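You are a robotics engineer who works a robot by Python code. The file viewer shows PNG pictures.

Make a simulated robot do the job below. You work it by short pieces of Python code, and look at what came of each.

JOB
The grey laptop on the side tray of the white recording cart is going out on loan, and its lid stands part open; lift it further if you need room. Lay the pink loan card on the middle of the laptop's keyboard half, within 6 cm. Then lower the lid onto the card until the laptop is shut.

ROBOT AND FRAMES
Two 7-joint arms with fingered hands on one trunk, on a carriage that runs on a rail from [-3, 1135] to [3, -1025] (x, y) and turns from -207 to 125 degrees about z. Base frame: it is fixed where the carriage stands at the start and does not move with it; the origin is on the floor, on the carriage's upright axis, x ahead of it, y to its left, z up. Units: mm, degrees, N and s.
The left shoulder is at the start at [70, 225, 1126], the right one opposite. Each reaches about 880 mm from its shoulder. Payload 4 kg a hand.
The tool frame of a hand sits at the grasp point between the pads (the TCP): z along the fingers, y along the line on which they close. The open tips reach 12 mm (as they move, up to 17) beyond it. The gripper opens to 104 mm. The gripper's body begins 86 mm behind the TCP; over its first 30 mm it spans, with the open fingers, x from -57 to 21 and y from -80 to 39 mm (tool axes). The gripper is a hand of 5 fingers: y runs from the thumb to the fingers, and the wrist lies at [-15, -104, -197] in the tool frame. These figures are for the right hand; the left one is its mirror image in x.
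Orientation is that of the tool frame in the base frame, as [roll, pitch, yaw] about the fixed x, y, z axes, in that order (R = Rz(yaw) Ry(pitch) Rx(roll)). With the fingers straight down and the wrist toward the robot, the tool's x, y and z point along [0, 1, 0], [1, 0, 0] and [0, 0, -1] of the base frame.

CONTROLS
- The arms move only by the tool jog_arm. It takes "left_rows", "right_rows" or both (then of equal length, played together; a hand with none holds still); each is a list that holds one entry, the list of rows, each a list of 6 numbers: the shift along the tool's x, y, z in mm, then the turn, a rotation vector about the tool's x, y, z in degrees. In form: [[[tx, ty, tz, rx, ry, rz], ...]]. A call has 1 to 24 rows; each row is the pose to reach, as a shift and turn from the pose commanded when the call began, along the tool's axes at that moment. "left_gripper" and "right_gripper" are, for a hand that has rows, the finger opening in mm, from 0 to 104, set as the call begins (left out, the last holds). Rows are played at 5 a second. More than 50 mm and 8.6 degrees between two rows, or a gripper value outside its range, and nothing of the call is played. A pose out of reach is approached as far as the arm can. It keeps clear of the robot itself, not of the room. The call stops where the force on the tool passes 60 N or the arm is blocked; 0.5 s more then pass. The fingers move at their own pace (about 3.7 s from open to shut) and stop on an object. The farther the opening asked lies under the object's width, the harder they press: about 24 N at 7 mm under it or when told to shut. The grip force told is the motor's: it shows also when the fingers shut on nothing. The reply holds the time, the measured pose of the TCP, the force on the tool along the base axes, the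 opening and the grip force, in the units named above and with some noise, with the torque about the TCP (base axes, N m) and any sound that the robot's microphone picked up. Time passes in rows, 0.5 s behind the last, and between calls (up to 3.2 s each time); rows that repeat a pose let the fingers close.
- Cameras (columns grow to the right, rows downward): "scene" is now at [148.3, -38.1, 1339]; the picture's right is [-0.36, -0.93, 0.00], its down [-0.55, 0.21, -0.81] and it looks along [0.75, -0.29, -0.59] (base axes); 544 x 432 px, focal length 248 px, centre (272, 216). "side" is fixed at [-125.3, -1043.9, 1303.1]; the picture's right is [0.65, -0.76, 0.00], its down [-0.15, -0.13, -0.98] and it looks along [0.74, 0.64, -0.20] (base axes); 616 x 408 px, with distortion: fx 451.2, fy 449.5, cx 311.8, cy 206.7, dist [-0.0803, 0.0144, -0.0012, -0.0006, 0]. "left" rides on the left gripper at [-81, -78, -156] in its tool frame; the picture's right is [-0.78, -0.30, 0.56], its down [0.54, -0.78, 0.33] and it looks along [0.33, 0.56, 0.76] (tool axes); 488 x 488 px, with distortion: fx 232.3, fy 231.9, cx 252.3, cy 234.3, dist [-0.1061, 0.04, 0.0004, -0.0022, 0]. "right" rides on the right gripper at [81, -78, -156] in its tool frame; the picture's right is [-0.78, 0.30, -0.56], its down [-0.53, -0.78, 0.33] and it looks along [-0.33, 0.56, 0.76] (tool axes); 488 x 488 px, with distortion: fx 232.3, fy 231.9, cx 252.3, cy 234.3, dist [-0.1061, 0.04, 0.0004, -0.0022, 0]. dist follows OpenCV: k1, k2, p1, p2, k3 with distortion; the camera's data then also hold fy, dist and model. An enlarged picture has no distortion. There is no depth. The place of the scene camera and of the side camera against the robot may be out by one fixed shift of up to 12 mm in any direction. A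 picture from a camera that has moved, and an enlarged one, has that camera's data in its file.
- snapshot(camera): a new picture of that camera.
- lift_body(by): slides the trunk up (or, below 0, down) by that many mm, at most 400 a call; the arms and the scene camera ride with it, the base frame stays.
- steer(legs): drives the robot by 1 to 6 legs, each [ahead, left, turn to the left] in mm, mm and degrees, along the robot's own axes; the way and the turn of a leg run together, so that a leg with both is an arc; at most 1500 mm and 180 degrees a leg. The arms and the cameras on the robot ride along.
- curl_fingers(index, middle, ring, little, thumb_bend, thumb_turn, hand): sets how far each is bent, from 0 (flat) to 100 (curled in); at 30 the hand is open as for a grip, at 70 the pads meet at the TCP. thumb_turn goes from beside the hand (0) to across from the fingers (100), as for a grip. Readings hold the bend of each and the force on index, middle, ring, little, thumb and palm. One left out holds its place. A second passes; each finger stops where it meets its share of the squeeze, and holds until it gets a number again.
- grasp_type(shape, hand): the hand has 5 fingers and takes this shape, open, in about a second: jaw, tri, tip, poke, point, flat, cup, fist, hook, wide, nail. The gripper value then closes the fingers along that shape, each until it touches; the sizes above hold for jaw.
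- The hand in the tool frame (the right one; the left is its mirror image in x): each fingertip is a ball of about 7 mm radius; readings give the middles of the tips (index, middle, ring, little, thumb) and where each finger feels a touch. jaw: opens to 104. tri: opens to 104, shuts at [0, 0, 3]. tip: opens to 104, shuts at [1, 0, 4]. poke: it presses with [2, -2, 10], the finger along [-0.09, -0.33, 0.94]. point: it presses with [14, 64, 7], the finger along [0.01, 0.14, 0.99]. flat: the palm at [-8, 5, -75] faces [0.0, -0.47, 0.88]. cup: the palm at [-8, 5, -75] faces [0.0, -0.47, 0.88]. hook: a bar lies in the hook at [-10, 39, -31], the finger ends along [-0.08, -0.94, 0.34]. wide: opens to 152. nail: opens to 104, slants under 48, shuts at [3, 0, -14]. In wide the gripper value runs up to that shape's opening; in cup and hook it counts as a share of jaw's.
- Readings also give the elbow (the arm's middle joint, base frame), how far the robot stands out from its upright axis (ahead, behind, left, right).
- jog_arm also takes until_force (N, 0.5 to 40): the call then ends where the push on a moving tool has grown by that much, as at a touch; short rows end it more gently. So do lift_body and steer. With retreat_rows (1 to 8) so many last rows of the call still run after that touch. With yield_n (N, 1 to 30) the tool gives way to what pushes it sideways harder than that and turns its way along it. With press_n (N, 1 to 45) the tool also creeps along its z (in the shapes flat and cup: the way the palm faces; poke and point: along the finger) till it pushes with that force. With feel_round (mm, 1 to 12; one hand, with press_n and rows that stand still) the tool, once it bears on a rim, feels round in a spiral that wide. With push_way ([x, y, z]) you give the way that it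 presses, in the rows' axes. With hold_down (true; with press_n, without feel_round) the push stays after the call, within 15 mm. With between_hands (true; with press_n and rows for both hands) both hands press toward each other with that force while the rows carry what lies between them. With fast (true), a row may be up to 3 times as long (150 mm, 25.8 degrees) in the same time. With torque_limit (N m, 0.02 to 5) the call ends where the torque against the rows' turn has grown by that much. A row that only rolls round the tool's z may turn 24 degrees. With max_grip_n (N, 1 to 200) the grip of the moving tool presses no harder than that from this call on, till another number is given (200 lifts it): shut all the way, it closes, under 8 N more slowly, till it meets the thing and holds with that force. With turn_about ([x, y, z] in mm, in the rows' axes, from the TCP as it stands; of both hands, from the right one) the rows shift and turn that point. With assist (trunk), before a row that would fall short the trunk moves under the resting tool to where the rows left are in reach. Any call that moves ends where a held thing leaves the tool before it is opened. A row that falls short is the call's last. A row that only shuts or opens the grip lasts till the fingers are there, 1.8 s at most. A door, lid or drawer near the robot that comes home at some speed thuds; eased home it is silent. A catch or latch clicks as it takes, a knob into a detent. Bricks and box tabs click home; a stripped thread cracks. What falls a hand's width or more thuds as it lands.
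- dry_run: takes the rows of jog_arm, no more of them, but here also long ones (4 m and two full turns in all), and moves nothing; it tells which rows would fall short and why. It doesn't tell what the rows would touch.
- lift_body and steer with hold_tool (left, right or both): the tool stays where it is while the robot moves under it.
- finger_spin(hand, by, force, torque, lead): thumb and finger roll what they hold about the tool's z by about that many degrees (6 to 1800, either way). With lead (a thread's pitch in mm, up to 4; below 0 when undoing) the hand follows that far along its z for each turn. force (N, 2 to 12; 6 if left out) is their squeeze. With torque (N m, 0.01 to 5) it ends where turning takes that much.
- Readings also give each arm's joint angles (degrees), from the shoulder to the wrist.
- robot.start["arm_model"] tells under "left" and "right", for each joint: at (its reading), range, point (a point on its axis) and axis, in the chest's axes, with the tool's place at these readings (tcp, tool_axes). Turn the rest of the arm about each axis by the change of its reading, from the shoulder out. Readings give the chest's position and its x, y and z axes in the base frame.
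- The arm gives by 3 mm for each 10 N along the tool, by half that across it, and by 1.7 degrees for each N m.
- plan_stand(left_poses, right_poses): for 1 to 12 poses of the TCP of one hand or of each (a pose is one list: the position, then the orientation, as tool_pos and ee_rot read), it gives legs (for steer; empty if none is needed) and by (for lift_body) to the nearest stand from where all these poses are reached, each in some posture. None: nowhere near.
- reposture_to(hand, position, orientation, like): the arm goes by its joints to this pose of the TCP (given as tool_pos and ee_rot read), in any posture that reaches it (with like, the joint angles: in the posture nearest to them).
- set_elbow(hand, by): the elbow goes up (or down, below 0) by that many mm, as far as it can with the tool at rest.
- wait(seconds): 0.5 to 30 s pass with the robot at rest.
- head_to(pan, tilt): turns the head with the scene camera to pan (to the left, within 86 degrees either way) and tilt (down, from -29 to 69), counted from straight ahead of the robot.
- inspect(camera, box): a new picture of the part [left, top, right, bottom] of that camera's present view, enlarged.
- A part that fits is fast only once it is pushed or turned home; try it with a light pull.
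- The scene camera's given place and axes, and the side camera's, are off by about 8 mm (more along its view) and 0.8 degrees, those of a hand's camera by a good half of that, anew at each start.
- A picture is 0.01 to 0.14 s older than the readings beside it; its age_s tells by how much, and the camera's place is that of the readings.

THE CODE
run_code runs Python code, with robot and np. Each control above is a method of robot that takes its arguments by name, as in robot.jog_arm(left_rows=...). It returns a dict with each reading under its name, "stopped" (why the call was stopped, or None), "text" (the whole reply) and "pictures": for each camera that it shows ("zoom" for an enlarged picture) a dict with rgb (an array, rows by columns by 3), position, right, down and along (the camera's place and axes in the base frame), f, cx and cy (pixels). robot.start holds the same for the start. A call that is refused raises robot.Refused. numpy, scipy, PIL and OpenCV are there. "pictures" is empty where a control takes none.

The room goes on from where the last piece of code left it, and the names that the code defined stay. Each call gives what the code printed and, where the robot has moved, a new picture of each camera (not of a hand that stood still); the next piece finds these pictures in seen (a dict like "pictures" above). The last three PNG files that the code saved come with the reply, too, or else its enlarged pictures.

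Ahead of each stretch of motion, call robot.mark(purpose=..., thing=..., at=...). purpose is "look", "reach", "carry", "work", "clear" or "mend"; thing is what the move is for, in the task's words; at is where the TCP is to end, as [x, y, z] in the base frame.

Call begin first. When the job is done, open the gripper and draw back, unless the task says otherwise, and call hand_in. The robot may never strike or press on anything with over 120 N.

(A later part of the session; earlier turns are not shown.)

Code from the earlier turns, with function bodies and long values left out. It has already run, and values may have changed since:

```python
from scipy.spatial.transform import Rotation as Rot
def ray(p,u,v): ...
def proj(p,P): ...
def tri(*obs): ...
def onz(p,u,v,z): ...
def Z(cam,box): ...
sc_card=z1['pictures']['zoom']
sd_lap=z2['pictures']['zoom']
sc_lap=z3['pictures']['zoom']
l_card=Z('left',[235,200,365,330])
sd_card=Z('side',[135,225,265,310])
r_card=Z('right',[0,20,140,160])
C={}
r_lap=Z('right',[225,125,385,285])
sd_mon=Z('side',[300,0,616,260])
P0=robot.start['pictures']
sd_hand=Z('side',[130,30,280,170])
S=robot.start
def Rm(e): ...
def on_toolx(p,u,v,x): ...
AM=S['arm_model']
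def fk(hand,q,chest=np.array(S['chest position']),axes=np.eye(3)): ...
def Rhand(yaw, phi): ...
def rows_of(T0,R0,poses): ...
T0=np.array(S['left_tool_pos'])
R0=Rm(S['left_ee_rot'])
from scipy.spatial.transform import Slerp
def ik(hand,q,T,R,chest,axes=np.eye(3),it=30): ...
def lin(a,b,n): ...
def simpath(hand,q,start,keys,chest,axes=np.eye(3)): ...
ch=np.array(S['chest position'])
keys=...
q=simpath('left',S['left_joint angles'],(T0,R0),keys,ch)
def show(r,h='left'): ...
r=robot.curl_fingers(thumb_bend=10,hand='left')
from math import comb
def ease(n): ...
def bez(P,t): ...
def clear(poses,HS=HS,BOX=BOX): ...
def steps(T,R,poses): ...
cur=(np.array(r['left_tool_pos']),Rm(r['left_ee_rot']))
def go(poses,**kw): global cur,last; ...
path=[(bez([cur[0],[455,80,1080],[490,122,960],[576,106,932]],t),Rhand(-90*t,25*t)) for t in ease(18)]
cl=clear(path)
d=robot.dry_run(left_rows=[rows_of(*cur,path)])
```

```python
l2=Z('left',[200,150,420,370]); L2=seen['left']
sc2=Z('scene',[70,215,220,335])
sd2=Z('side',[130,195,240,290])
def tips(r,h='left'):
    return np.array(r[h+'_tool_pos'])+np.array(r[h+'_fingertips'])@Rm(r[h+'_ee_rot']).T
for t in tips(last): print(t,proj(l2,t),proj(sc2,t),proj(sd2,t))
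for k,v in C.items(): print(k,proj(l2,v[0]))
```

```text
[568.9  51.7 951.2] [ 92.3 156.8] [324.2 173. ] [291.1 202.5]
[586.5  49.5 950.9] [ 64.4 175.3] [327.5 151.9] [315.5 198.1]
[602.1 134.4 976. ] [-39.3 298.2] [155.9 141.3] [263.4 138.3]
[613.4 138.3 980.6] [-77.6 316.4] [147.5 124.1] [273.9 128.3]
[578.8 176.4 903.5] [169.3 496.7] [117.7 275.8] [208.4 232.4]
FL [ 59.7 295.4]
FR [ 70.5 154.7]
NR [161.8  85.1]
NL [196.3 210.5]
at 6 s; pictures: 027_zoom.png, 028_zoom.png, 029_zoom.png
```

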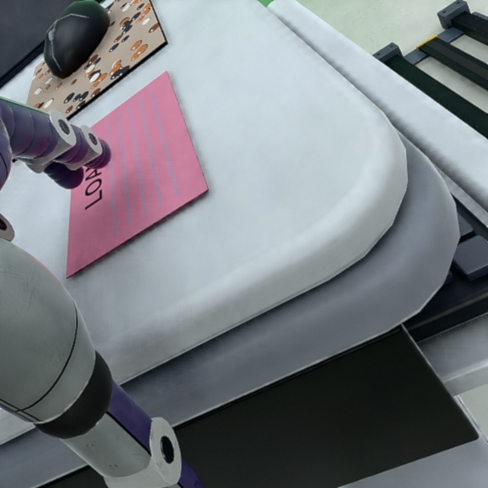

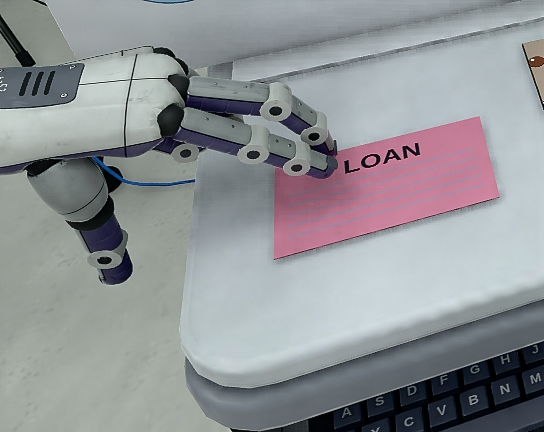

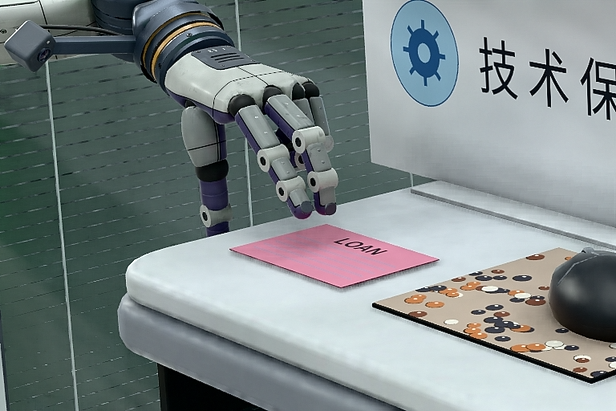

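```python
from scipy.optimize import least_squares
CAM=['scene','side','left','right']
def corr(p,e):
    B=np.column_stack([p['right'],p['down'],p['along']]);q=dict(p)
    q['position']=np.array(p['position'])+B@e[:3];B=B@Rot.from_rotvec(np.radians(e[3:])).as_matrix()
    q['right'],q['down'],q['along']=B.T;return q
OBS={'FL':[('scene',sc_card,133,198),('left',l_card,116.5,236),('side',sd_card,260,108),('right',r_card,19,139),('left',l2,66,277.5)],
'FR':[('scene',sc_card,404.5,131),('left',l_card,285,132),('side',sd_card,382,147),('right',r_card,248,296)],
'NR':[('scene',sc_card,431.5,239),('left',l_card,346,240),('side',sd_card,274,177),('right',r_card,154,353),('left',l2,167.5,71)],
'NL':[('scene',sc_card,131.5,322),('left',l_card,159,344),('side',sd_card,153,135),('left',l2,208,189)],
'pNL':[('scene',sc_card,526,223),('left',l_card,424,211),('side',sd_card,309,195),('right',r_card,221,407),('left',l2,167,41)],
'pFL':[('scene',sc_card,463,34),('left',l_card,297,12),('side',sd_card,513,134),('right',r_card,380,296)],
'lidN':[('scene',sc_lap,406,146),('side',sd_lap,195,79)],
'lidF':[('right',r_lap,336,69),('side',sd_lap,320,34)],
'bFN':[('scene',sc_lap,450,341),('side',sd_lap,353,336)],
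'bBN':[('scene',sc_lap,272,390),('side',sd_lap,146,267),('right',r_lap,80,365)],
'monBR':[('scene',P0['scene'],349.5,143.5),('right',r_lap,78,91),('side',sd_mon,100,304)]}
tl=tips(last);tr=tips(S,'right')
KN=[('left',l2,97,154,tl[0]),('left',l2,70,175,tl[1]),('scene',sc2,324,166,tl[0]),('scene',sc2,116,270,tl[4]),('side',sd2,301,208,tl[0]),('side',sd2,326,204,tl[1]),('side',sd_hand,376,342,tr[0]),('side',sd_hand,397,345,tr[1]),('side',sd_hand,212,351,tr[4]),('right',r_lap,117,300,tr[0])]
def BA():
    global E,PT
    names=list(OBS);x0=np.r_[np.zeros(24),np.concatenate([tri(*[o[1:] for o in OBS[n]])[0] for n in names])]
    sig=np.array([[6,6,9,.6,.6,.6]]*2+[[3,3,5,.35,.35,.35]]*2)
    def res(x):
        e=dict(zip(CAM,x[:24].reshape(4,6)));pt=dict(zip(names,x[24:].reshape(-1,3)));o=list(x[:24]/sig.ravel())
        def one(c,p,u,v,P,s):
            q=corr(p,e[c]);dep=(P-q['position'])@q['along'];return (proj(q,P)-[u,v])*dep/p['f']/s
        for n in names:
            for c,p,u,v in OBS[n]:o+=list(one(c,p,u,v,pt[n],1.0))
        for c,p,u,v,P in KN:o+=list(one(c,p,u,v,P,1.5))
        for n,zz in ZK.items():o.append((pt[n][2]-zz)/1.)
        return np.array(o)
    s=least_squares(res,x0,loss='soft_l1');E=dict(zip(CAM,s.x[:24].reshape(4,6)));PT=dict(zip(names,s.x[24:].reshape(-1,3)))
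    print('rms',np.sqrt(np.mean(s.fun**2)),'max',abs(s.fun).max());print(E);[print(k,v) for k,v in PT.items()]
ZK={}
BA()
zt=np.mean([PT[k][2] for k in('FL','FR','NR','NL')])-1
cc=lambda c,p:corr(p,E[c])
print('left edge (start left cam)',[onz(cc('left',l_card),*p,zt) for p in [(20,150),(60,275),(105,410)]])
print('left edge (scene)',[onz(cc('scene',sc2),*p,zt) for p in [(194,190),(181,320)]])
for dz in (0,10,20,30): print(dz,'white/grey border',[onz(cc('left',l2),*p,zt-dz) for p in [(122,384),(310,290)]])
print('start of round',[onz(cc('left',l2),*p,zt) for p in [(120,335),(290,245)]])
for dz in (45,55,65): print(dz,'grey bottom',[onz(cc('left',l2),*p,zt-dz) for p in [(178,427),(380,334)]])
```

```text
rms 0.4912389512150857 max 2.2452250492284676
{'scene': array([-1.2,  0.9, -8.6,  0. ,  0.5, -0.3]), 'side': array([-6.8, -1.7, -3.3,  0.1,  0. ,  0.3]), 'left': array([-2.8,  0.3,  0.7, -0.3,  0.3, -0.2]), 'right': array([-2.3, -0.5,  4.6,  0. ,  0.1,  0.2])}
FL [608.3  85.2 925.4]
FR [609.6 -41.1 924.6]
NR [533.2 -41.7 925.2]
NL [532.3  84.8 925.4]
pNL [526.6 -84.1 925.8]
pFL [676.3 -83.6 925.4]
lidN [ 597.  -638.6 1110.4]
lidF [ 940.7 -638.3 1111. ]
bFN [ 602.4 -816.6  880.2]
bBN [ 598.3 -583.2  879.1]
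monBR [ 578.2 -391.3 1149. ]
left edge (start left cam) [array([710.1, 132.8, 924.2]), array([605.9, 134.2, 924.2]), array([512.6, 134.2, 924.2])]
left edge (scene) [array([606.4, 131.5, 924.2]), array([508.9, 130.3, 924.2])]
0 white/grey border [array([581.2, 149.2, 924.2]), array([514.4, 149. , 924.2])]
10 white/grey border [array([588.6, 141.2, 914.2]), array([516. , 141. , 914.2])]
20 white/grey border [array([595.9, 133.3, 904.2]), array([517.5, 133. , 904.2])]
30 white/grey border [array([603.2, 125.3, 894.2]), array([519. , 125. , 894.2])]
start of round [array([580.9, 130. , 924.2]), array([513.8, 130.7, 924.2])]
45 grey bottom [array([588.6, 142.6, 879.2]), array([507.3, 141.1, 879.2])]
55 grey bottom [array([594.4, 136.5, 869.2]), array([507.9, 134.8, 869.2])]
65 grey bottom [array([600.1, 130.4, 859.2]), array([508.6, 128.6, 859.2])]
at 6 s; pictures: none, as the robot has not moved
```

```python
Rd=Rhand(-90,25)
robot.mark(purpose='reach',thing='pink loan card',at=[570,95,910])
go([([573,100,927],Rd),([570.5,96,921],Rd),([570,95,916],Rd),([570,95,913],Rd),([570,95,911],Rd),([570,95,909],Rd),([570,95,907],Rd),([570,95,905],Rd),([570,95,903],Rd)],until_force=3)
print(last['text']);print(tips(last))
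l3=Z('left',[200,150,420,370]);sd3=Z('side',[130,195,240,290])
```

```text
stopped stopped in row 8 (left hand): the force on the tool changed by as much as was asked; the commanded pose now lies on the row's line, as far along as the tool got t 8.0
  left_tool_pos [569.7, 95.1, 911.2]
  left_ee_rot [154.8, -0.1, 0.4]
  left_ft_force [-0.2, 0.6, 1.3]
  left_ft_torque [-0.09, 0.02, 0.04]
  left_opening 119.5
  left_grip_force 0.2
  left_shape fingers
  left_bend [30.0, 30.0, 94.0, 95.0, 11.0, 97.0]
  left_finger forces [0.2, 0.9, 0.0, 0.1, 0.1, 0.1]
  left_fingertips [[-8.2, 58.8, 3.1], [9.1, 60.4, 3.5], [25.3, -6.6, -53.9], [36.6, -8.2, -59.7], [2.1, -75.3, -5.9]]
  left_touch [None, [8.7, 57.1, 9.0], None, None, None]
  left_joint angles [69.2, 43.8, -71.2, 82.6, 130.5, -59.4, -69.2]
  left_elbow [315.8, 447.4, 1038.5]
  robot x, y, heading [2.5, -1.5, -0.0]
  chest position [-0.4, -0.2, 1125.4]
t: 8.0
left_tool_pos: [569.7, 95.1, 911.2]
left_ee_rot: [154.8, -0.1, 0.4]
left_ft_force: [-0.2, 0.6, 1.3]
left_ft_torque: [-0.09, 0.02, 0.04]
left_opening: 119.5
left_grip_force: 0.2
left_shape: fingers
left_bend: [30.0, 30.0, 94.0, 95.0, 11.0, 97.0]
left_finger forces: [0.2, 0.9, 0.0, 0.1, 0.1, 0.1]
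left_fingertips: [[-8.2, 58.8, 3.1], [9.1, 60.4, 3.5], [25.3, -6.6, -53.9], [36.6, -8.2, -59.7], [2.1, -75.3, -5.9]]
left_touch: [-, [8.7, 57.1, 9.0], -, -, -]
left_joint angles: [69.2, 43.8, -71.2, 82.6, 130.5, -59.4, -69.2]
left_elbow: [315.8, 447.4, 1038.5]
right_tool_pos: [314.0, -418.5, 1260.6]
right_ee_rot: [-179.9, 0.0, 90.0]
right_ft_force: [0.9, -0.5, 0.3]
right_ft_torque: [-0.01, 0.0, -0.01]
right_opening: 103.8
right_grip_force: 0.0
right_shape: jaw
right_bend: [30.0, 30.0, 30.0, 30.0, 30.0, 97.0]
right_finger forces: [0.0, 0.1, 0.1, 0.0, 0.1, 0.1]
right_fingertips: [[6.5, 57.5, 3.9], [-11.5, 58.0, 3.7], [-27.9, 58.6, -0.7], [-42.9, 56.9, -18.7], [-0.1, -59.4, 1.7]]
right_joint angles: [43.0, 122.0, 2.4, 108.9, 123.0, -87.8, 17.2]
right_elbow: [-38.2, -514.1, 1271.4]
left joints allow a turn about the tool's z of: [120.0, -40.0]
trunk travel left (down, up): [-620.0, 320.0]
robot x, y, heading: [2.5, -1.5, -0.0]
stands out: [635.0, 228.0, 1355.0, 1246.0]
chest position: [-0.4, -0.2, 1125.4]
chest axes: [[1.0, 0.0, 0.0002], [0.0, 1.0, 0.0], [-0.0002, 0.0, 1.0]]
head pan, tilt: [-21.2, 36.4]
stopped in row 8 (left hand): the force on the tool changed by as much as was asked; the commanded pose now lies on the row's line, as far along as the tool got
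[[561.8  40.5 933.4]
 [579.2  39.  933.8]
 [594.7 124.2 957.2]
 [606.  128.2 961.8]
 [571.4 165.8 884.5]]
at 8 s; pictures: scene, left, side, 031_zoom.png, 032_zoom.png
```

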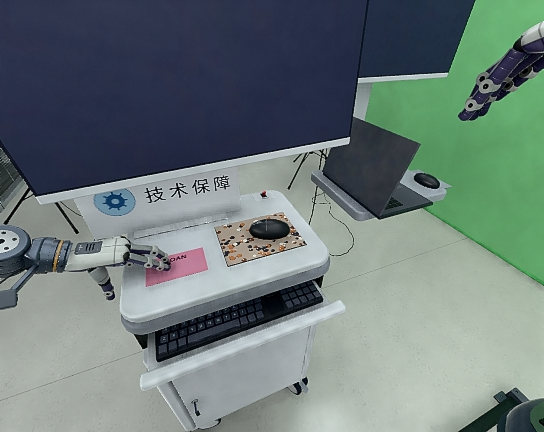

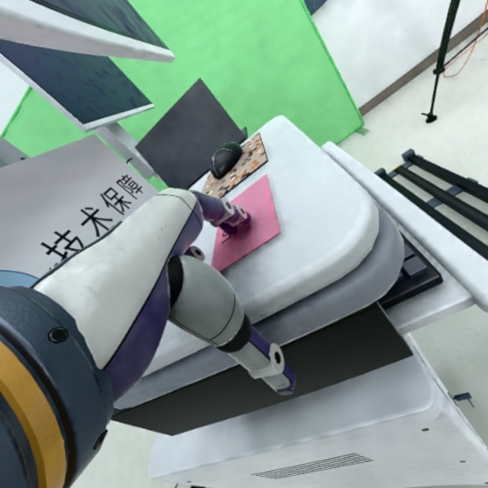

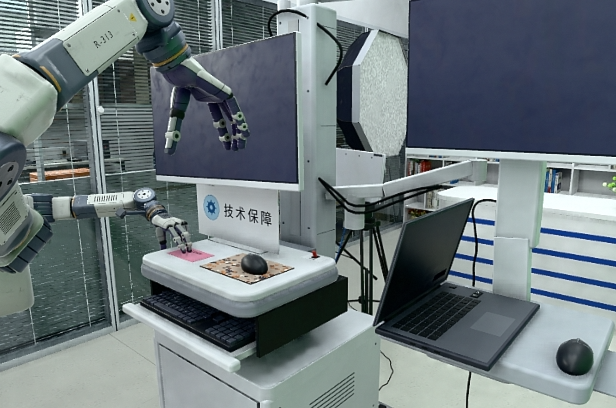

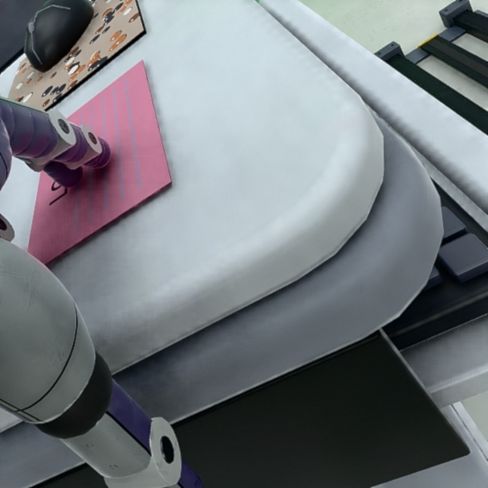

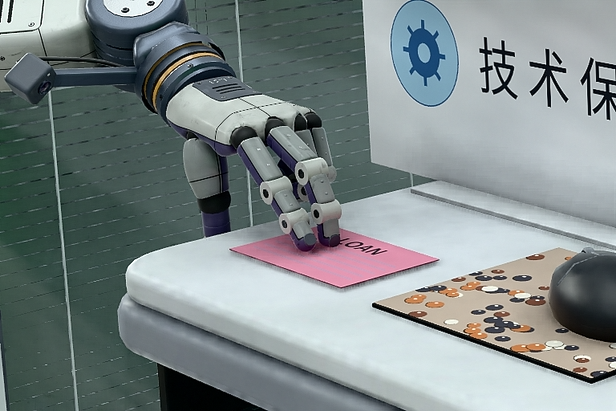

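```python
T,R=cur
robot.mark(purpose='work',thing='pink loan card',at=[570,177,910])
go([(T+np.array([0,82*t,-1.0]),R) for t in np.r_[0,ease(12)]],press_n=3,push_way=[float(x) for x in R.T@np.array([0,0,-1.])])
print(tips(last))
l4=Z('left',[160,140,380,360]);sd4=Z('side',[110,195,220,290]);sc4=Z('scene',[40,215,190,335])
```

```text
stopped None t 10.9
  left_tool_pos [570.7, 176.5, 909.1]
  left_ee_rot [154.7, -0.2, 0.3]
  left_ft_force [0.8, -0.7, 3.0]
  left_ft_torque [-0.15, -0.03, 0.04]
  left_opening 120.5
  left_grip_force 1.4
  left_shape fingers
  left_bend [30.0, 29.0, 94.0, 95.0, 11.0, 97.0]
  left_finger forces [0.6, 2.1, 0.0, 0.0, 0.0, 0.0]
  left_fingertips [[-8.7, 60.1, 1.5], [8.7, 60.4, 2.9], [25.3, -6.6, -53.9], [36.6, -8.2, -59.7], [2.1, -75.3, -5.9]]
  left_touch [[-8.0, 57.2, 8.5], [8.5, 60.0, 8.7], None, None, None]
  left_joint angles [66.3, 49.9, -66.4, 78.2, 133.6, -68.6, -76.2]
  left_elbow [287.1, 473.1, 1039.5]
  robot x, y, heading [2.5, -1.5, -0.0]
  chest position [-0.5, -0.4, 1125.4]
[[562.2 121.5 933.4]
 [579.6 120.7 932.3]
 [595.7 205.6 955.1]
 [607.  209.6 959.7]
 [572.5 247.1 882.3]]
at 11 s; pictures: scene, left, side, 035_zoom.png, 036_zoom.png, 037_zoom.png
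```

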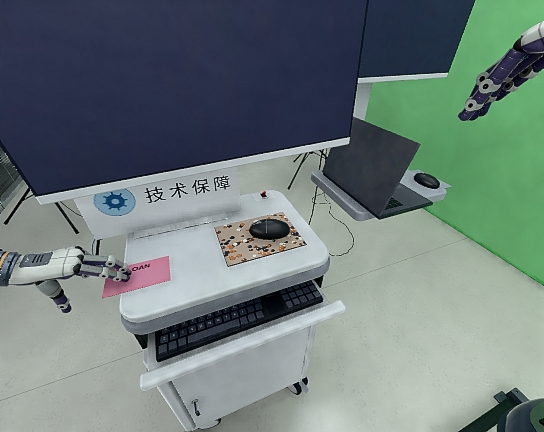

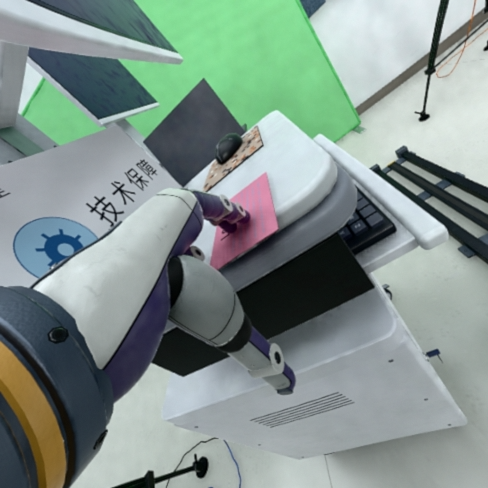

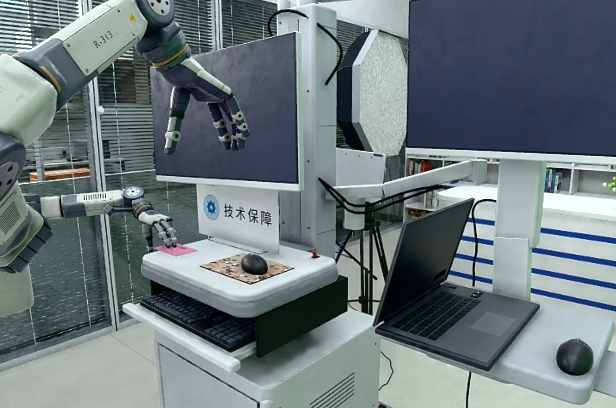

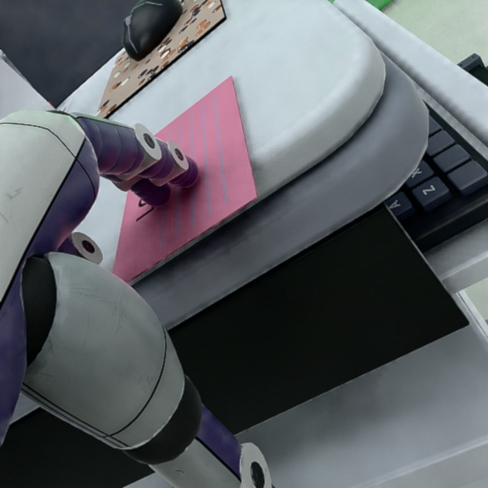

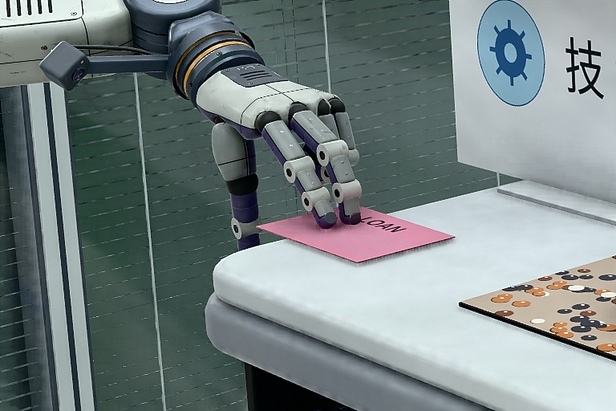

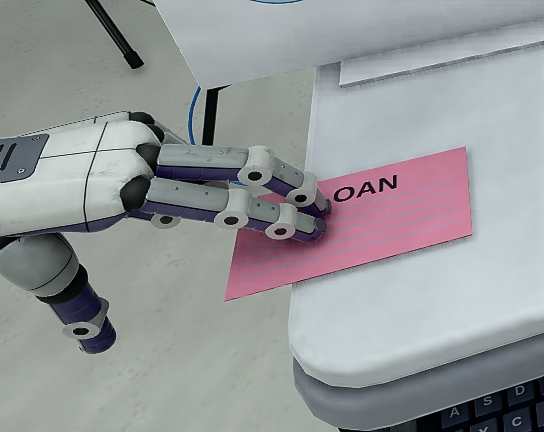

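```python
OBS['NL2']=[('scene',sc4,224.5,300.5),('left',l4,257,196),('side',sd4,256,227)]
OBS['NR2']=[('scene',sc4,471,234),('left',l4,231.5,76),('side',sd4,357,262)]
OBS['FR2']=[('scene',sc4,466,147),('side',sd4,455,237)]
ZK={'NL2':926,'NR2':926}
BA()
print('edge',onz(cc('scene',sc4),291,285,925),onz(cc('scene',sc4),304,175,925))
print('edge at z-8',onz(cc('scene',sc4),291,285,917))
```

```text
rms 0.467138394500284 max 2.2682010036467948
{'scene': array([-1.2,  1. , -8.4, -0. ,  0.5, -0.3]), 'side': array([-7.3, -1.7, -3. ,  0. ,  0. ,  0.3]), 'left': array([-2.6,  0.3,  0.8, -0.3,  0.2, -0.1]), 'right': array([-2.2, -0.5,  4.9,  0. ,  0. ,  0.2])}
FL [608.3  85.2 925.5]
FR [609.4 -41.1 924.7]
NR [533.2 -41.6 925.3]
NL [532.3  84.9 925.5]
pNL [526.6 -84.1 925.8]
pFL [676.2 -83.6 925.4]
lidN [ 596.7 -638.5 1110.1]
lidF [ 940.5 -638.3 1110.3]
bFN [ 602.1 -816.2  879.7]
bBN [ 598.  -582.8  878.9]
monBR [ 578.1 -391.3 1148.8]
NL2 [533.  162.9 926. ]
NR2 [532.4  36.7 926. ]
FR2 [608.5  36.  924.9]
edge [532. 131. 925.] [618.6 131.  925. ]
edge at z-8 [539.5 134.2 917. ]
at 11 s; pictures: none, as the robot has not moved
```

```python
T,R=cur
n=14;path=[]
for i,t in enumerate(ease(n)):
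    z=[918,926,930][i] if i<3 else 930-4*t
    path.append((np.array([570.5,177.5+(151-177.5)*t**2,z]),Rhand(-90,25+50*t)))
d=robot.dry_run(left_rows=[rows_of(*cur,path)]);print(d['text'],steps(*cur,path))
if 'would fall short' not in d['text']:
    robot.mark(purpose='reach',thing='pink loan card',at=[570.5,151,926])
    go(path,left_gripper=30)
    print(tips(last))
    l5=Z('left',[160,160,380,380]);sd5=Z('side',[100,205,210,300]);sc5=Z('scene',[40,215,190,335])
```

```text
every row is in reach
left fingertips at the last pose, as now bent (base frame): [[563.0, 134.0, 983.0], [580.0, 132.0, 983.0], [596.0, 205.0, 933.0], [608.0, 211.0, 933.0], [572.0, 177.0, 854.0]] [np.float64(8.957609580449347), np.float64(5.320699708454812)]
stopped None t 14.1
  left_tool_pos [569.7, 153.1, 925.8]
  left_ee_rot [105.3, 0.1, -0.1]
  left_ft_force [0.1, 0.1, -0.5]
  left_ft_torque [-0.02, -0.02, -0.03]
  left_opening 27.6
  left_grip_force 0.0
  left_shape tri
  left_bend [59.0, 59.0, 95.0, 96.0, 60.0, 100.0]
  left_finger forces [0.1, 0.0, 0.0, 0.0, 0.0, 0.0]
  left_fingertips [[-9.0, 21.9, 3.7], [8.9, 22.2, 4.8], [24.9, -7.1, -55.1], [35.8, -7.6, -61.5], [-0.3, -23.2, 3.0]]
  left_joint angles [36.2, 27.4, -21.1, 60.4, 145.6, -87.2, -90.5]
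  left_elbow [266.5, 375.8, 889.1]
  robot x, y, heading [2.5, -1.5, -0.0]
  chest position [-0.2, -0.3, 1125.7]
[[560.7 143.8 946. ]
 [578.6 142.6 945.9]
 [594.7 208.1 933.4]
 [605.6 214.4 934.6]
 [569.4 156.3 902.6]]
at 14 s; pictures: scene, left, side, 041_zoom.png, 042_zoom.png, 043_zoom.png
```

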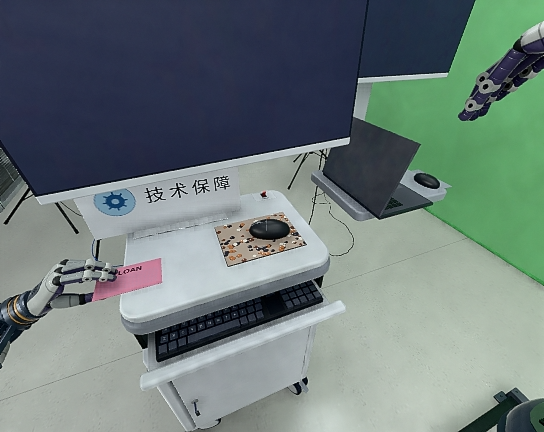

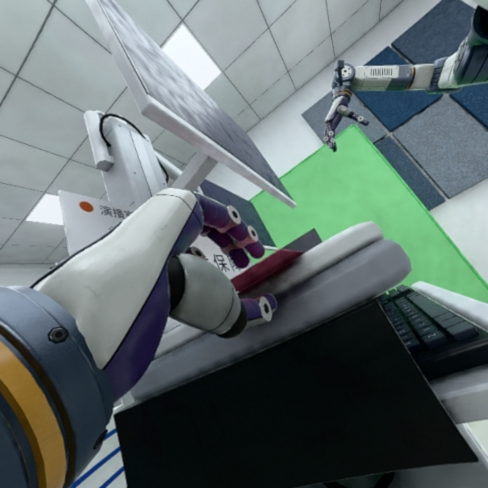

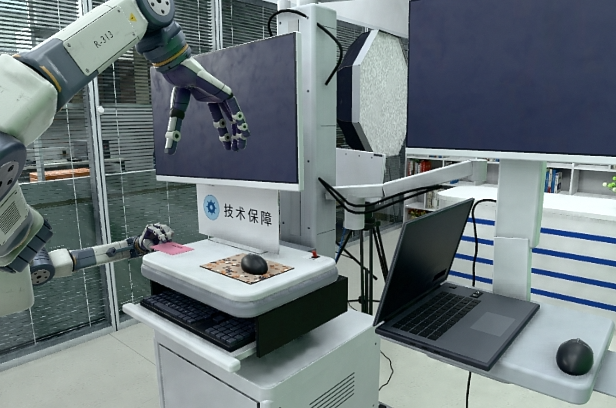

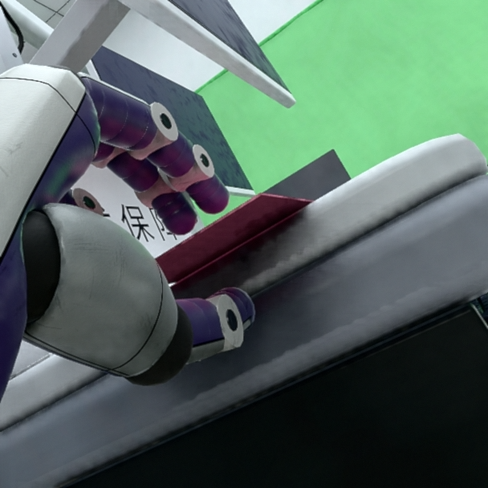

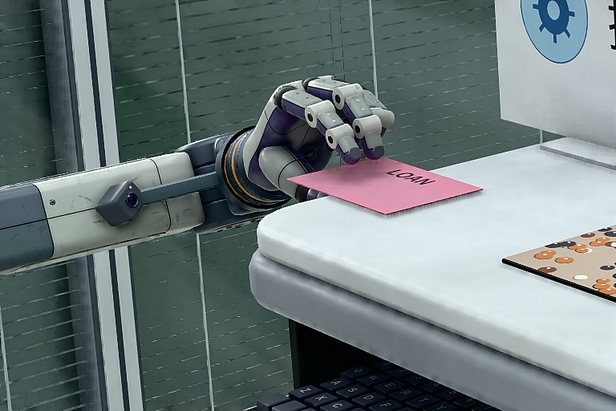

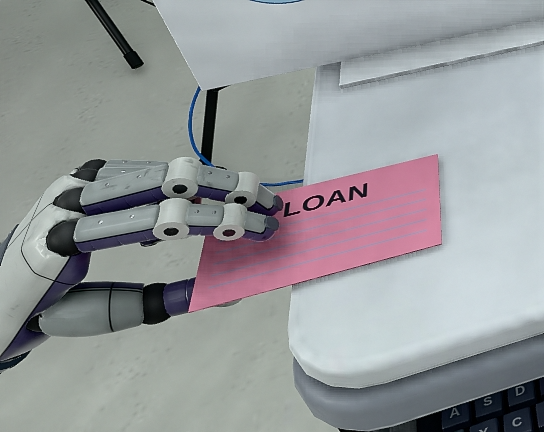

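```python
def TR(*o): return tri(*[(cc(c,p),u,v) for c,p,u,v in o])
print('NL',TR(('scene',sc5,188,312),('side',sd5,286,179),('left',l5,260,194)))
print('NR',TR(('scene',sc5,441,243),('side',sd5,385,214)))
print('FR',TR(('scene',sc5,438,155),('side',sd5,483,189)))
Tm,Rmm=np.array(last['left_tool_pos']),Rm(last['left_ee_rot'])
def toolx(p,u,v,x):
    o,d=ray(p,u,v);o=Rmm.T@(o-Tm);d=Rmm.T@d
    return o+d*(x-o[0])/d[0]
print('thumb IP',toolx(cc('left',l5),232,320,-10),'tip',toolx(cc('left',l5),238,305,0))
print('idx DIP',Rmm.T@(TR(('scene',sc5,230,233),('side',sd5,333,141),('left',l5,203,160))[0]-Tm))
print('idx PIP',Rmm.T@(TR(('scene',sc5,171,231),('side',sd5,312,118),('left',l5,164,122))[0]-Tm))
print('ring joint',toolx(cc('left',l5),89,203,18))
```

```text
NL (array([532.4, 180.5, 926. ]), array([0.4, 0.3, 0.6]))
NR (array([531.6,  53.5, 925.9]), array([0.4, 0.4]))
FR (array([607.8,  53.1, 925. ]), array([0.4, 0.4]))
thumb IP [-10.  -34.5 -19.3] tip [ -0.  -21.9   9.2]
idx DIP [-15.6  27.8  -7.9]
idx PIP [-17.3  34.2 -33. ]
ring joint [ 18.   19.3 -39.8]
at 14 s; pictures: none, as the robot has not moved
```

```python
robot.mark(purpose='reach',thing='pink loan card',at=[570.5,151,926.5])
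go([(np.array([570.5,151,926.5]),cur[1])],left_gripper=0,max_grip_n=12)
print(tips(last))
l6=Z('left',[160,160,380,380]);sd6=Z('side',[100,205,210,300]);sc6=Z('scene',[40,215,190,335])
```

```text
stopped None t 16.1
  left_tool_pos [569.7, 153.0, 926.3]
  left_ee_rot [105.1, 0.1, -0.1]
  left_ft_force [0.2, -1.7, 2.3]
  left_ft_torque [-0.05, -0.06, 0.03]
  left_opening 0.0
  left_grip_force 11.9
  left_shape tri
  left_bend [70.0, 69.0, 99.0, 100.0, 70.0, 100.0]
  left_finger forces [4.9, 8.6, 0.0, 0.1, 11.3, 0.0]
  left_fingertips [[-9.6, 8.1, 4.1], [9.5, 6.8, 4.2], [24.2, -6.5, -61.4], [35.9, -7.3, -67.0], [-0.5, -6.5, 3.0]]
  left_touch [[-8.9, 3.2, 5.0], [9.6, 3.2, 5.7], None, None, [-0.2, -0.1, 2.2]]
  left_joint angles [35.9, 26.6, -19.6, 60.3, 144.5, -87.7, -89.8]
  left_elbow [263.7, 372.9, 888.7]
  robot x, y, heading [2.5, -1.5, -0.0]
  chest position [-0.4, -0.4, 1125.7]
[[560.1 146.9 933.1]
 [579.2 147.2 931.8]
 [594.  213.9 936. ]
 [605.7 219.5 936.6]
 [569.2 151.8 919.2]]
at 16 s; pictures: scene, left, side, 046_zoom.png, 047_zoom.png, 048_zoom.png
```

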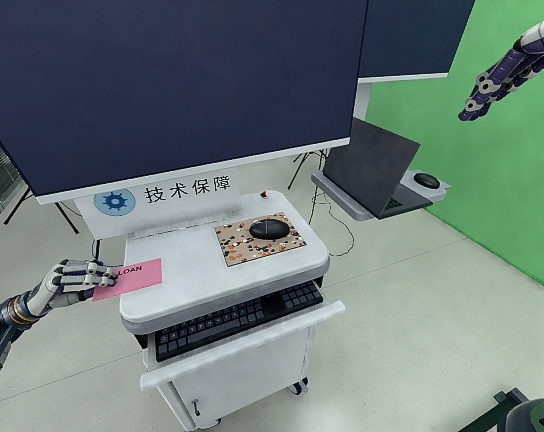

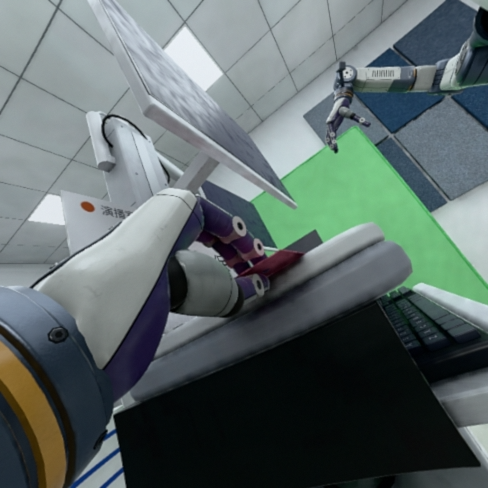

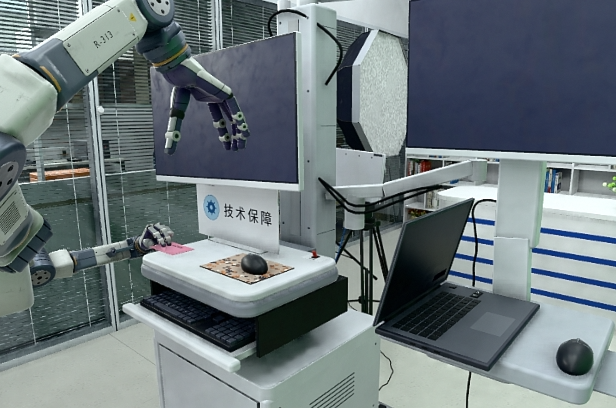

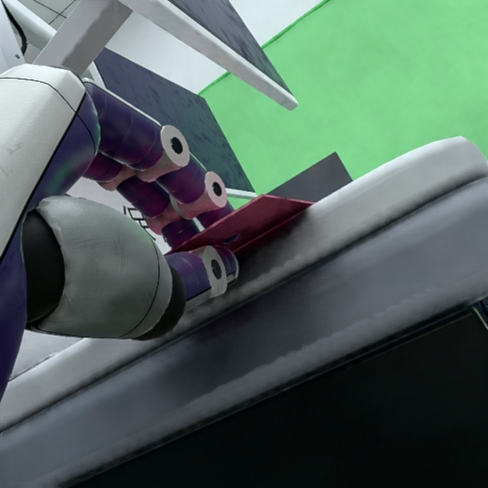

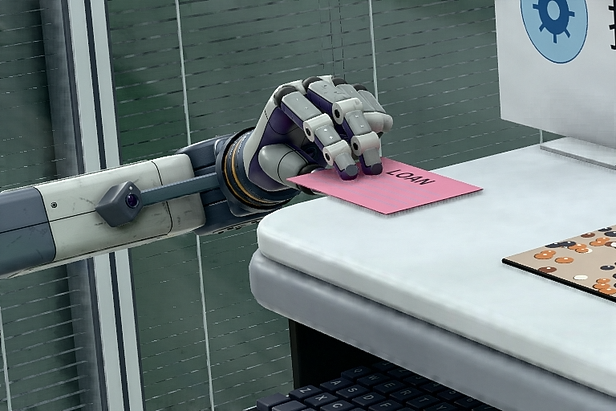

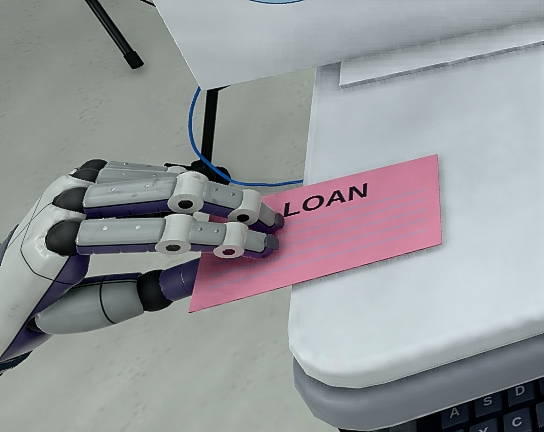

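```python
print('green foot line',onz(P0['scene'],544,283,0),onz(P0['scene'],430,211,0),onz(P0['right'],327,470,0),onz(P0['right'],340,330,0))
T,R=cur
path=[]
for t in ease(14):
    s=np.clip((t-.12)/.88,0,1)
    path.append((bez([T,[570,155,1000],[550,140,1040],[490,85,1045]],t),Rhand(-90+40*s,75-23*s)))
d=robot.dry_run(left_rows=[rows_of(*cur,path)]);print(d['text'],steps(*cur,path))
print('card low end z',[round((T_+R_@np.array([0,0,102.]))[2]) for T_,R_ in path])
if 'would fall short' not in d['text']:
    robot.mark(purpose='carry',thing='pink loan card',at=[490,85,1045])
    go(path)
    l7=Z('left',[160,140,380,360]);sc7=Z('scene',[0,160,240,350])
```

```text
green foot line [  485.5 -2112.7     0. ] [ 1381.  -2102.9     0. ] [  -53.1 -2145.5     0. ] [  939.  -2124.5     0. ]
every row is in reach
left fingertips at the last pose, as now bent (base frame): [[488.0, 73.0, 1048.0], [502.0, 85.0, 1047.0], [475.0, 141.0, 1077.0], [481.0, 152.0, 1079.0], [489.0, 86.0, 1037.0]] [np.float64(16.71550062744875), np.float64(5.579198979271534)]
card low end z [903, 912, 925, 936, 948, 959, 968, 975, 980, 983, 983, 983, 982, 982]
stopped None t 19.3
  left_tool_pos [489.3, 85.3, 1043.4]
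  left_ee_rot [128.3, -0.4, 39.7]
  left_ft_force [-0.1, 0.1, -0.7]
  left_ft_torque [-0.01, 0.02, -0.01]
  left_opening 0.0
  left_grip_force 11.5
  left_shape tri
  left_bend [70.0, 70.0, 100.0, 100.0, 70.0, 100.0]
  left_finger forces [5.3, 5.7, 0.0, 0.0, 11.1, 0.0]
  left_fingertips [[-9.6, 8.1, 4.1], [9.5, 6.8, 4.2], [24.9, -4.7, -65.3], [37.1, -6.3, -69.8], [-0.3, -5.0, 2.8]]
  left_touch [[-9.2, 3.1, 4.3], [9.6, 1.6, 4.0], None, None, [0.2, 0.3, 2.7]]
  left_joint angles [29.7, 55.8, -28.6, 133.9, 56.2, -26.0, 13.8]
  left_elbow [183.9, 504.2, 959.7]
  robot x, y, heading [2.5, -1.5, -0.0]
  chest position [-0.2, -0.2, 1125.3]
at 19 s; pictures: scene, left, side, 052_zoom.png, 053_zoom.png
```

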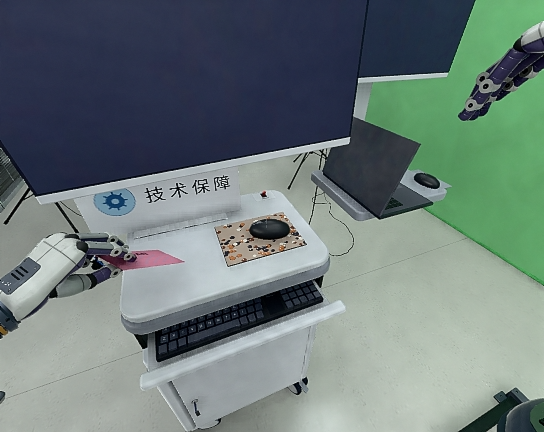

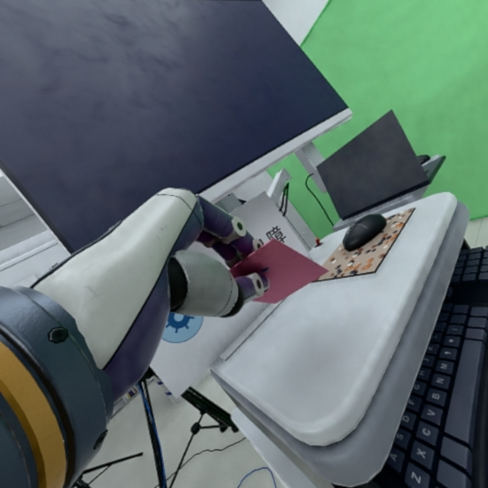

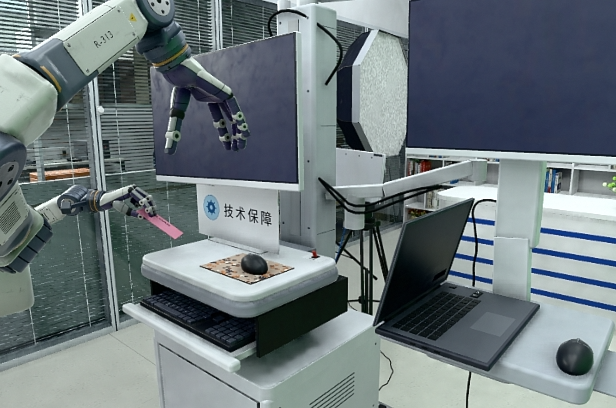

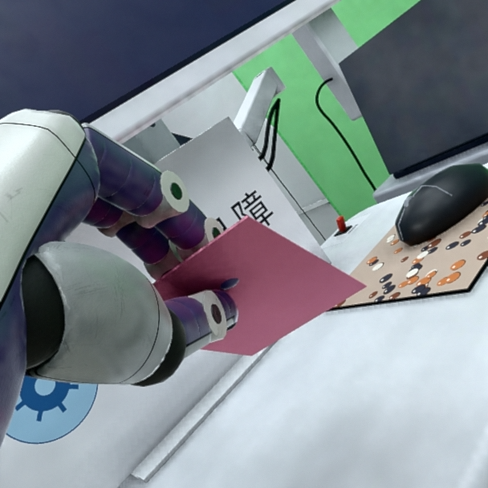

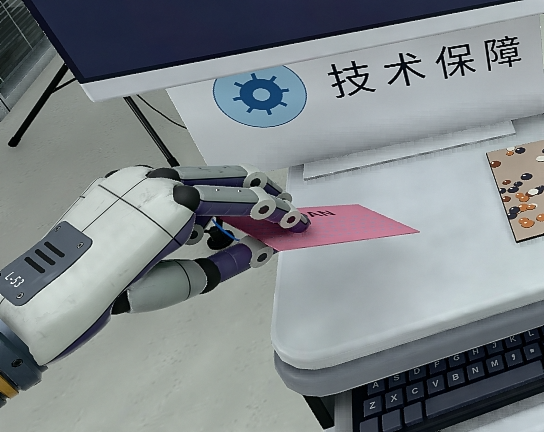

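```python
sd7=Z('side',[100,175,210,255])
sd8=Z('side',[365,185,555,380])
l8=Z('left',[310,95,450,235])
```

```text
at 19 s; pictures: 055_zoom.png, 056_zoom.png, 057_zoom.png
```

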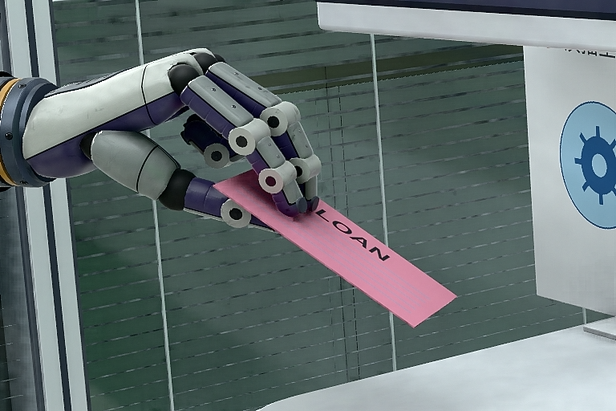

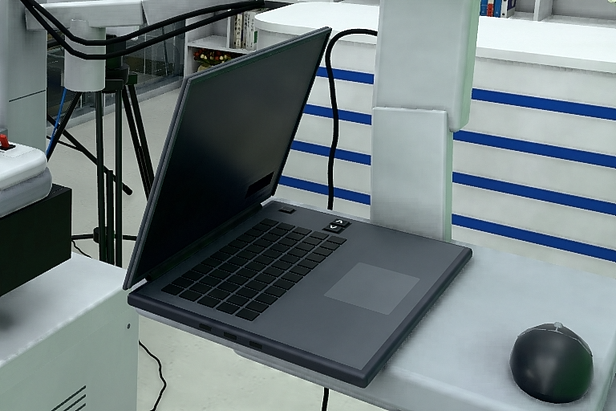

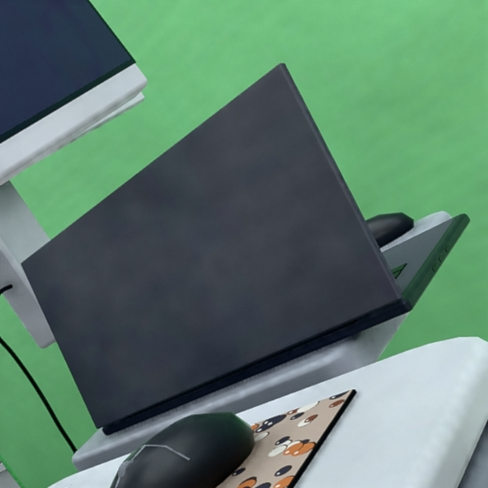

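```python
Tm,Rmm=np.array(last['left_tool_pos']),Rm(last['left_ee_rot'])
for n,o in dict(NL=[('side',sd7,212,185),('left',l7,248,216),('scene',sc7,277,251)],NR=[('side',sd7,414,327),('left',l7,366,286),('scene',sc7,421,232)],FR=[('side',sd7,457,296),('left',l7,251,355),('scene',sc7,358,204)]).items():
    p,e=TR(*o);print(n,p,e,Rmm.T@(p-Tm))
print('lid back top near',TR(('left',l8,281,64),('side',sd8,185,78),('scene',sc_lap,404,145)))
print('lid back top far',TR(('left',l8,22,263),('side',sd8,326,27),('right',r_lap,334,69)))
print('lid back bottom near',TR(('left',l8,400,298),('side',sd8,122,287),('scene',sc_lap,270,385)))
print('lid back bottom far',TR(('left',l8,95,428),('scene',sc_lap,80,236),('right',r_lap,156,148)))
print('base front near top',TR(('left',l8,465,214),('side',sd8,364,374),('scene',sc_lap,450,340)))
for zz in (880,883):
    print([onz(cc('side',sd8),*p,zz) for p in [(128,293),(364,374),(472,249),(270,201)]])
q=last['left_joint angles']
for Y in (-800,):
    o=np.array([0,Y,0])
    simpath('left',q,(cur[0]+o,cur[1]),[([600,-710,1020],Rhand(-10,48)),([745,-705,955],Rhand(0,45)),([560,-680,1080],Rhand(-20,45)),([660,-600,1100],Rhand(-25,45)),([700,-780,900],Rhand(-25,30))],ch+o)
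```

```text
NL [ 446.    77.3 1063.8] [0.3 0.3 0.3] [-38.2   2.9 -29.7]
NR [510.   -3.  987.3] [0.4 0.8 0.7] [-40.9   6.5  98.3]
FR [568.5  46.3 984.3] [0.1 0.5 0.4] [ 35.6   3.4 100.1]
lid back top near (array([ 595. , -637.6, 1113. ]), array([3.6, 1.8, 3.1]))
lid back top far (array([ 931.8, -636.1, 1114.1]), array([3.4, 2.8, 3.1]))
lid back bottom near (array([ 594.4, -576.8,  889.6]), array([2.5, 2.3, 2.2]))
lid back bottom far (array([ 927.4, -568.9,  893.6]), array([2.2, 2.7, 1.6]))
base front near top (array([ 597.6, -814.8,  883.6]), array([3.4, 1.6, 3.5]))
[array([ 599.3, -581. ,  880. ]), array([ 601.5, -814.6,  880. ]), array([ 936.1, -816.8,  880. ]), array([ 932. , -580.9,  880. ])]
[array([ 594.2, -584.3,  883. ]), array([ 596.3, -816.2,  883. ]), array([ 928.6, -818.4,  883. ]), array([ 924.5, -584.2,  883. ])]
[ 600 -710 1020] q [ 29.5  18.1 -29.2 126.3  -6.3 -65.1  32. ] e 0.0 elbow [ 245.6 -478.6  850.7] wrist [ 389.4 -657.6 1074.3]
[ 745 -705  955] q [ 38.2   8.  -29.   92.  -18.5 -51.   38.5] e 0.0 elbow [ 292.6 -537.5  871.1] wrist [ 531.7 -690.  1020.6]
[ 560 -680 1080] q [ 36.8  28.6 -20.5 133.8  21.4 -72.   27.2] e 0.0 elbow [ 265.7 -418.4  895.6] wrist [ 364.7 -592.9 1145.6]
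[ 660 -600 1100] q [ 44.5  36.8 -15.7 109.7  46.8 -54.8   9.2] e 0.0 elbow [ 276.5 -375.9  942.7] wrist [ 473.  -496.2 1165.6]
[ 700 -780  900] q [ 41.1  12.7 -34.7  91.3  18.7 -52.4  15.9] e 0.0 elbow [ 302.  -511.4  885. ] wrist [ 535.  -686.5 1018.6]
at 19 s; pictures: none, as the robot has not moved
```

```python
robot.mark(purpose='carry',thing='pink loan card',at=[491,-705,1044])
last=robot.steer(legs=[[0,-790,0]]);show(last)
cur=(np.array(last['left_tool_pos']),Rm(last['left_ee_rot']))
```

```text
stopped None t 23.8
  left_tool_pos [491.4, -717.5, 1043.9]
  left_ee_rot [128.3, -0.2, 39.7]
  left_ft_force [-0.3, 0.3, 0.7]
  left_ft_torque [0.01, 0.01, 0.0]
  left_opening 0.0
  left_grip_force 12.0
  left_shape tri
  left_bend [69.0, 70.0, 100.0, 100.0, 70.0, 100.0]
  left_finger forces [6.0, 5.4, 0.0, 0.0, 11.5, 0.0]
  left_fingertips [[-9.2, 7.0, 3.7], [10.3, 6.3, 4.0], [24.6, -4.0, -65.1], [37.1, -6.3, -69.8], [-0.3, -5.0, 2.8]]
  left_touch [[-9.1, 3.0, 3.8], [9.0, 1.5, 4.0], None, None, [-1.1, -0.1, 3.4]]
  left_joint angles [29.9, 55.7, -28.8, 133.7, 56.4, -25.9, 13.5]
  left_elbow [184.8, -303.3, 961.9]
  robot x, y, heading [2.5, -805.5, 0.4]
  chest position [1.4, -803.0, 1125.2]
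at 24 s; pictures: scene, right, left, side
```

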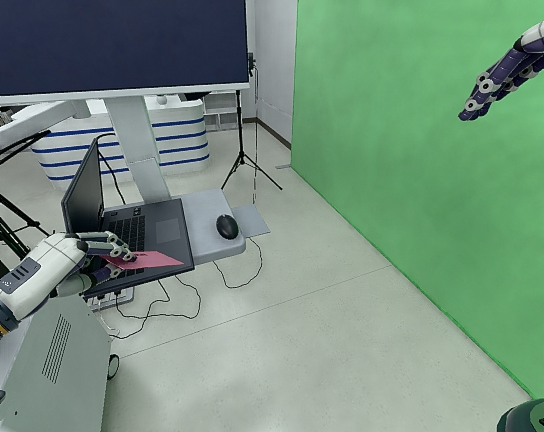

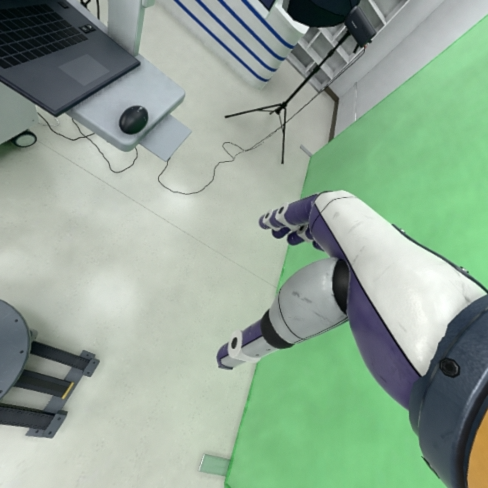

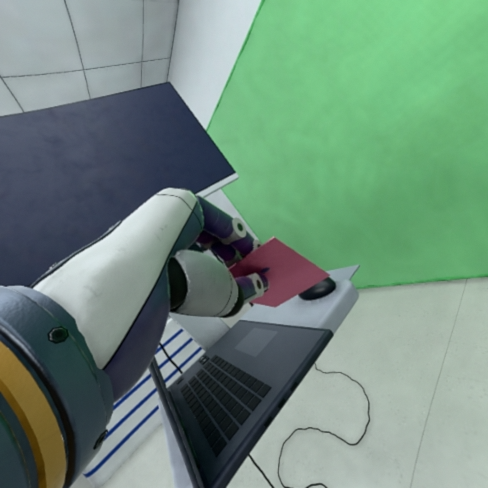

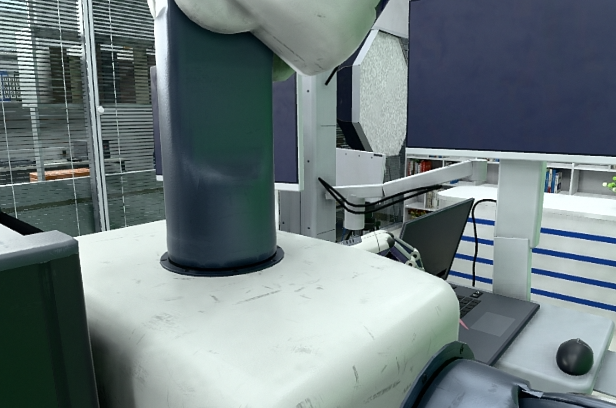

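```python
sc9=Z('scene',[40,130,260,305])
r9=Z('right',[0,0,170,170])
l9=Z('left',[130,280,338,488])
```

```text
at 24 s; pictures: 060_zoom.png, 061_zoom.png, 062_zoom.png
```

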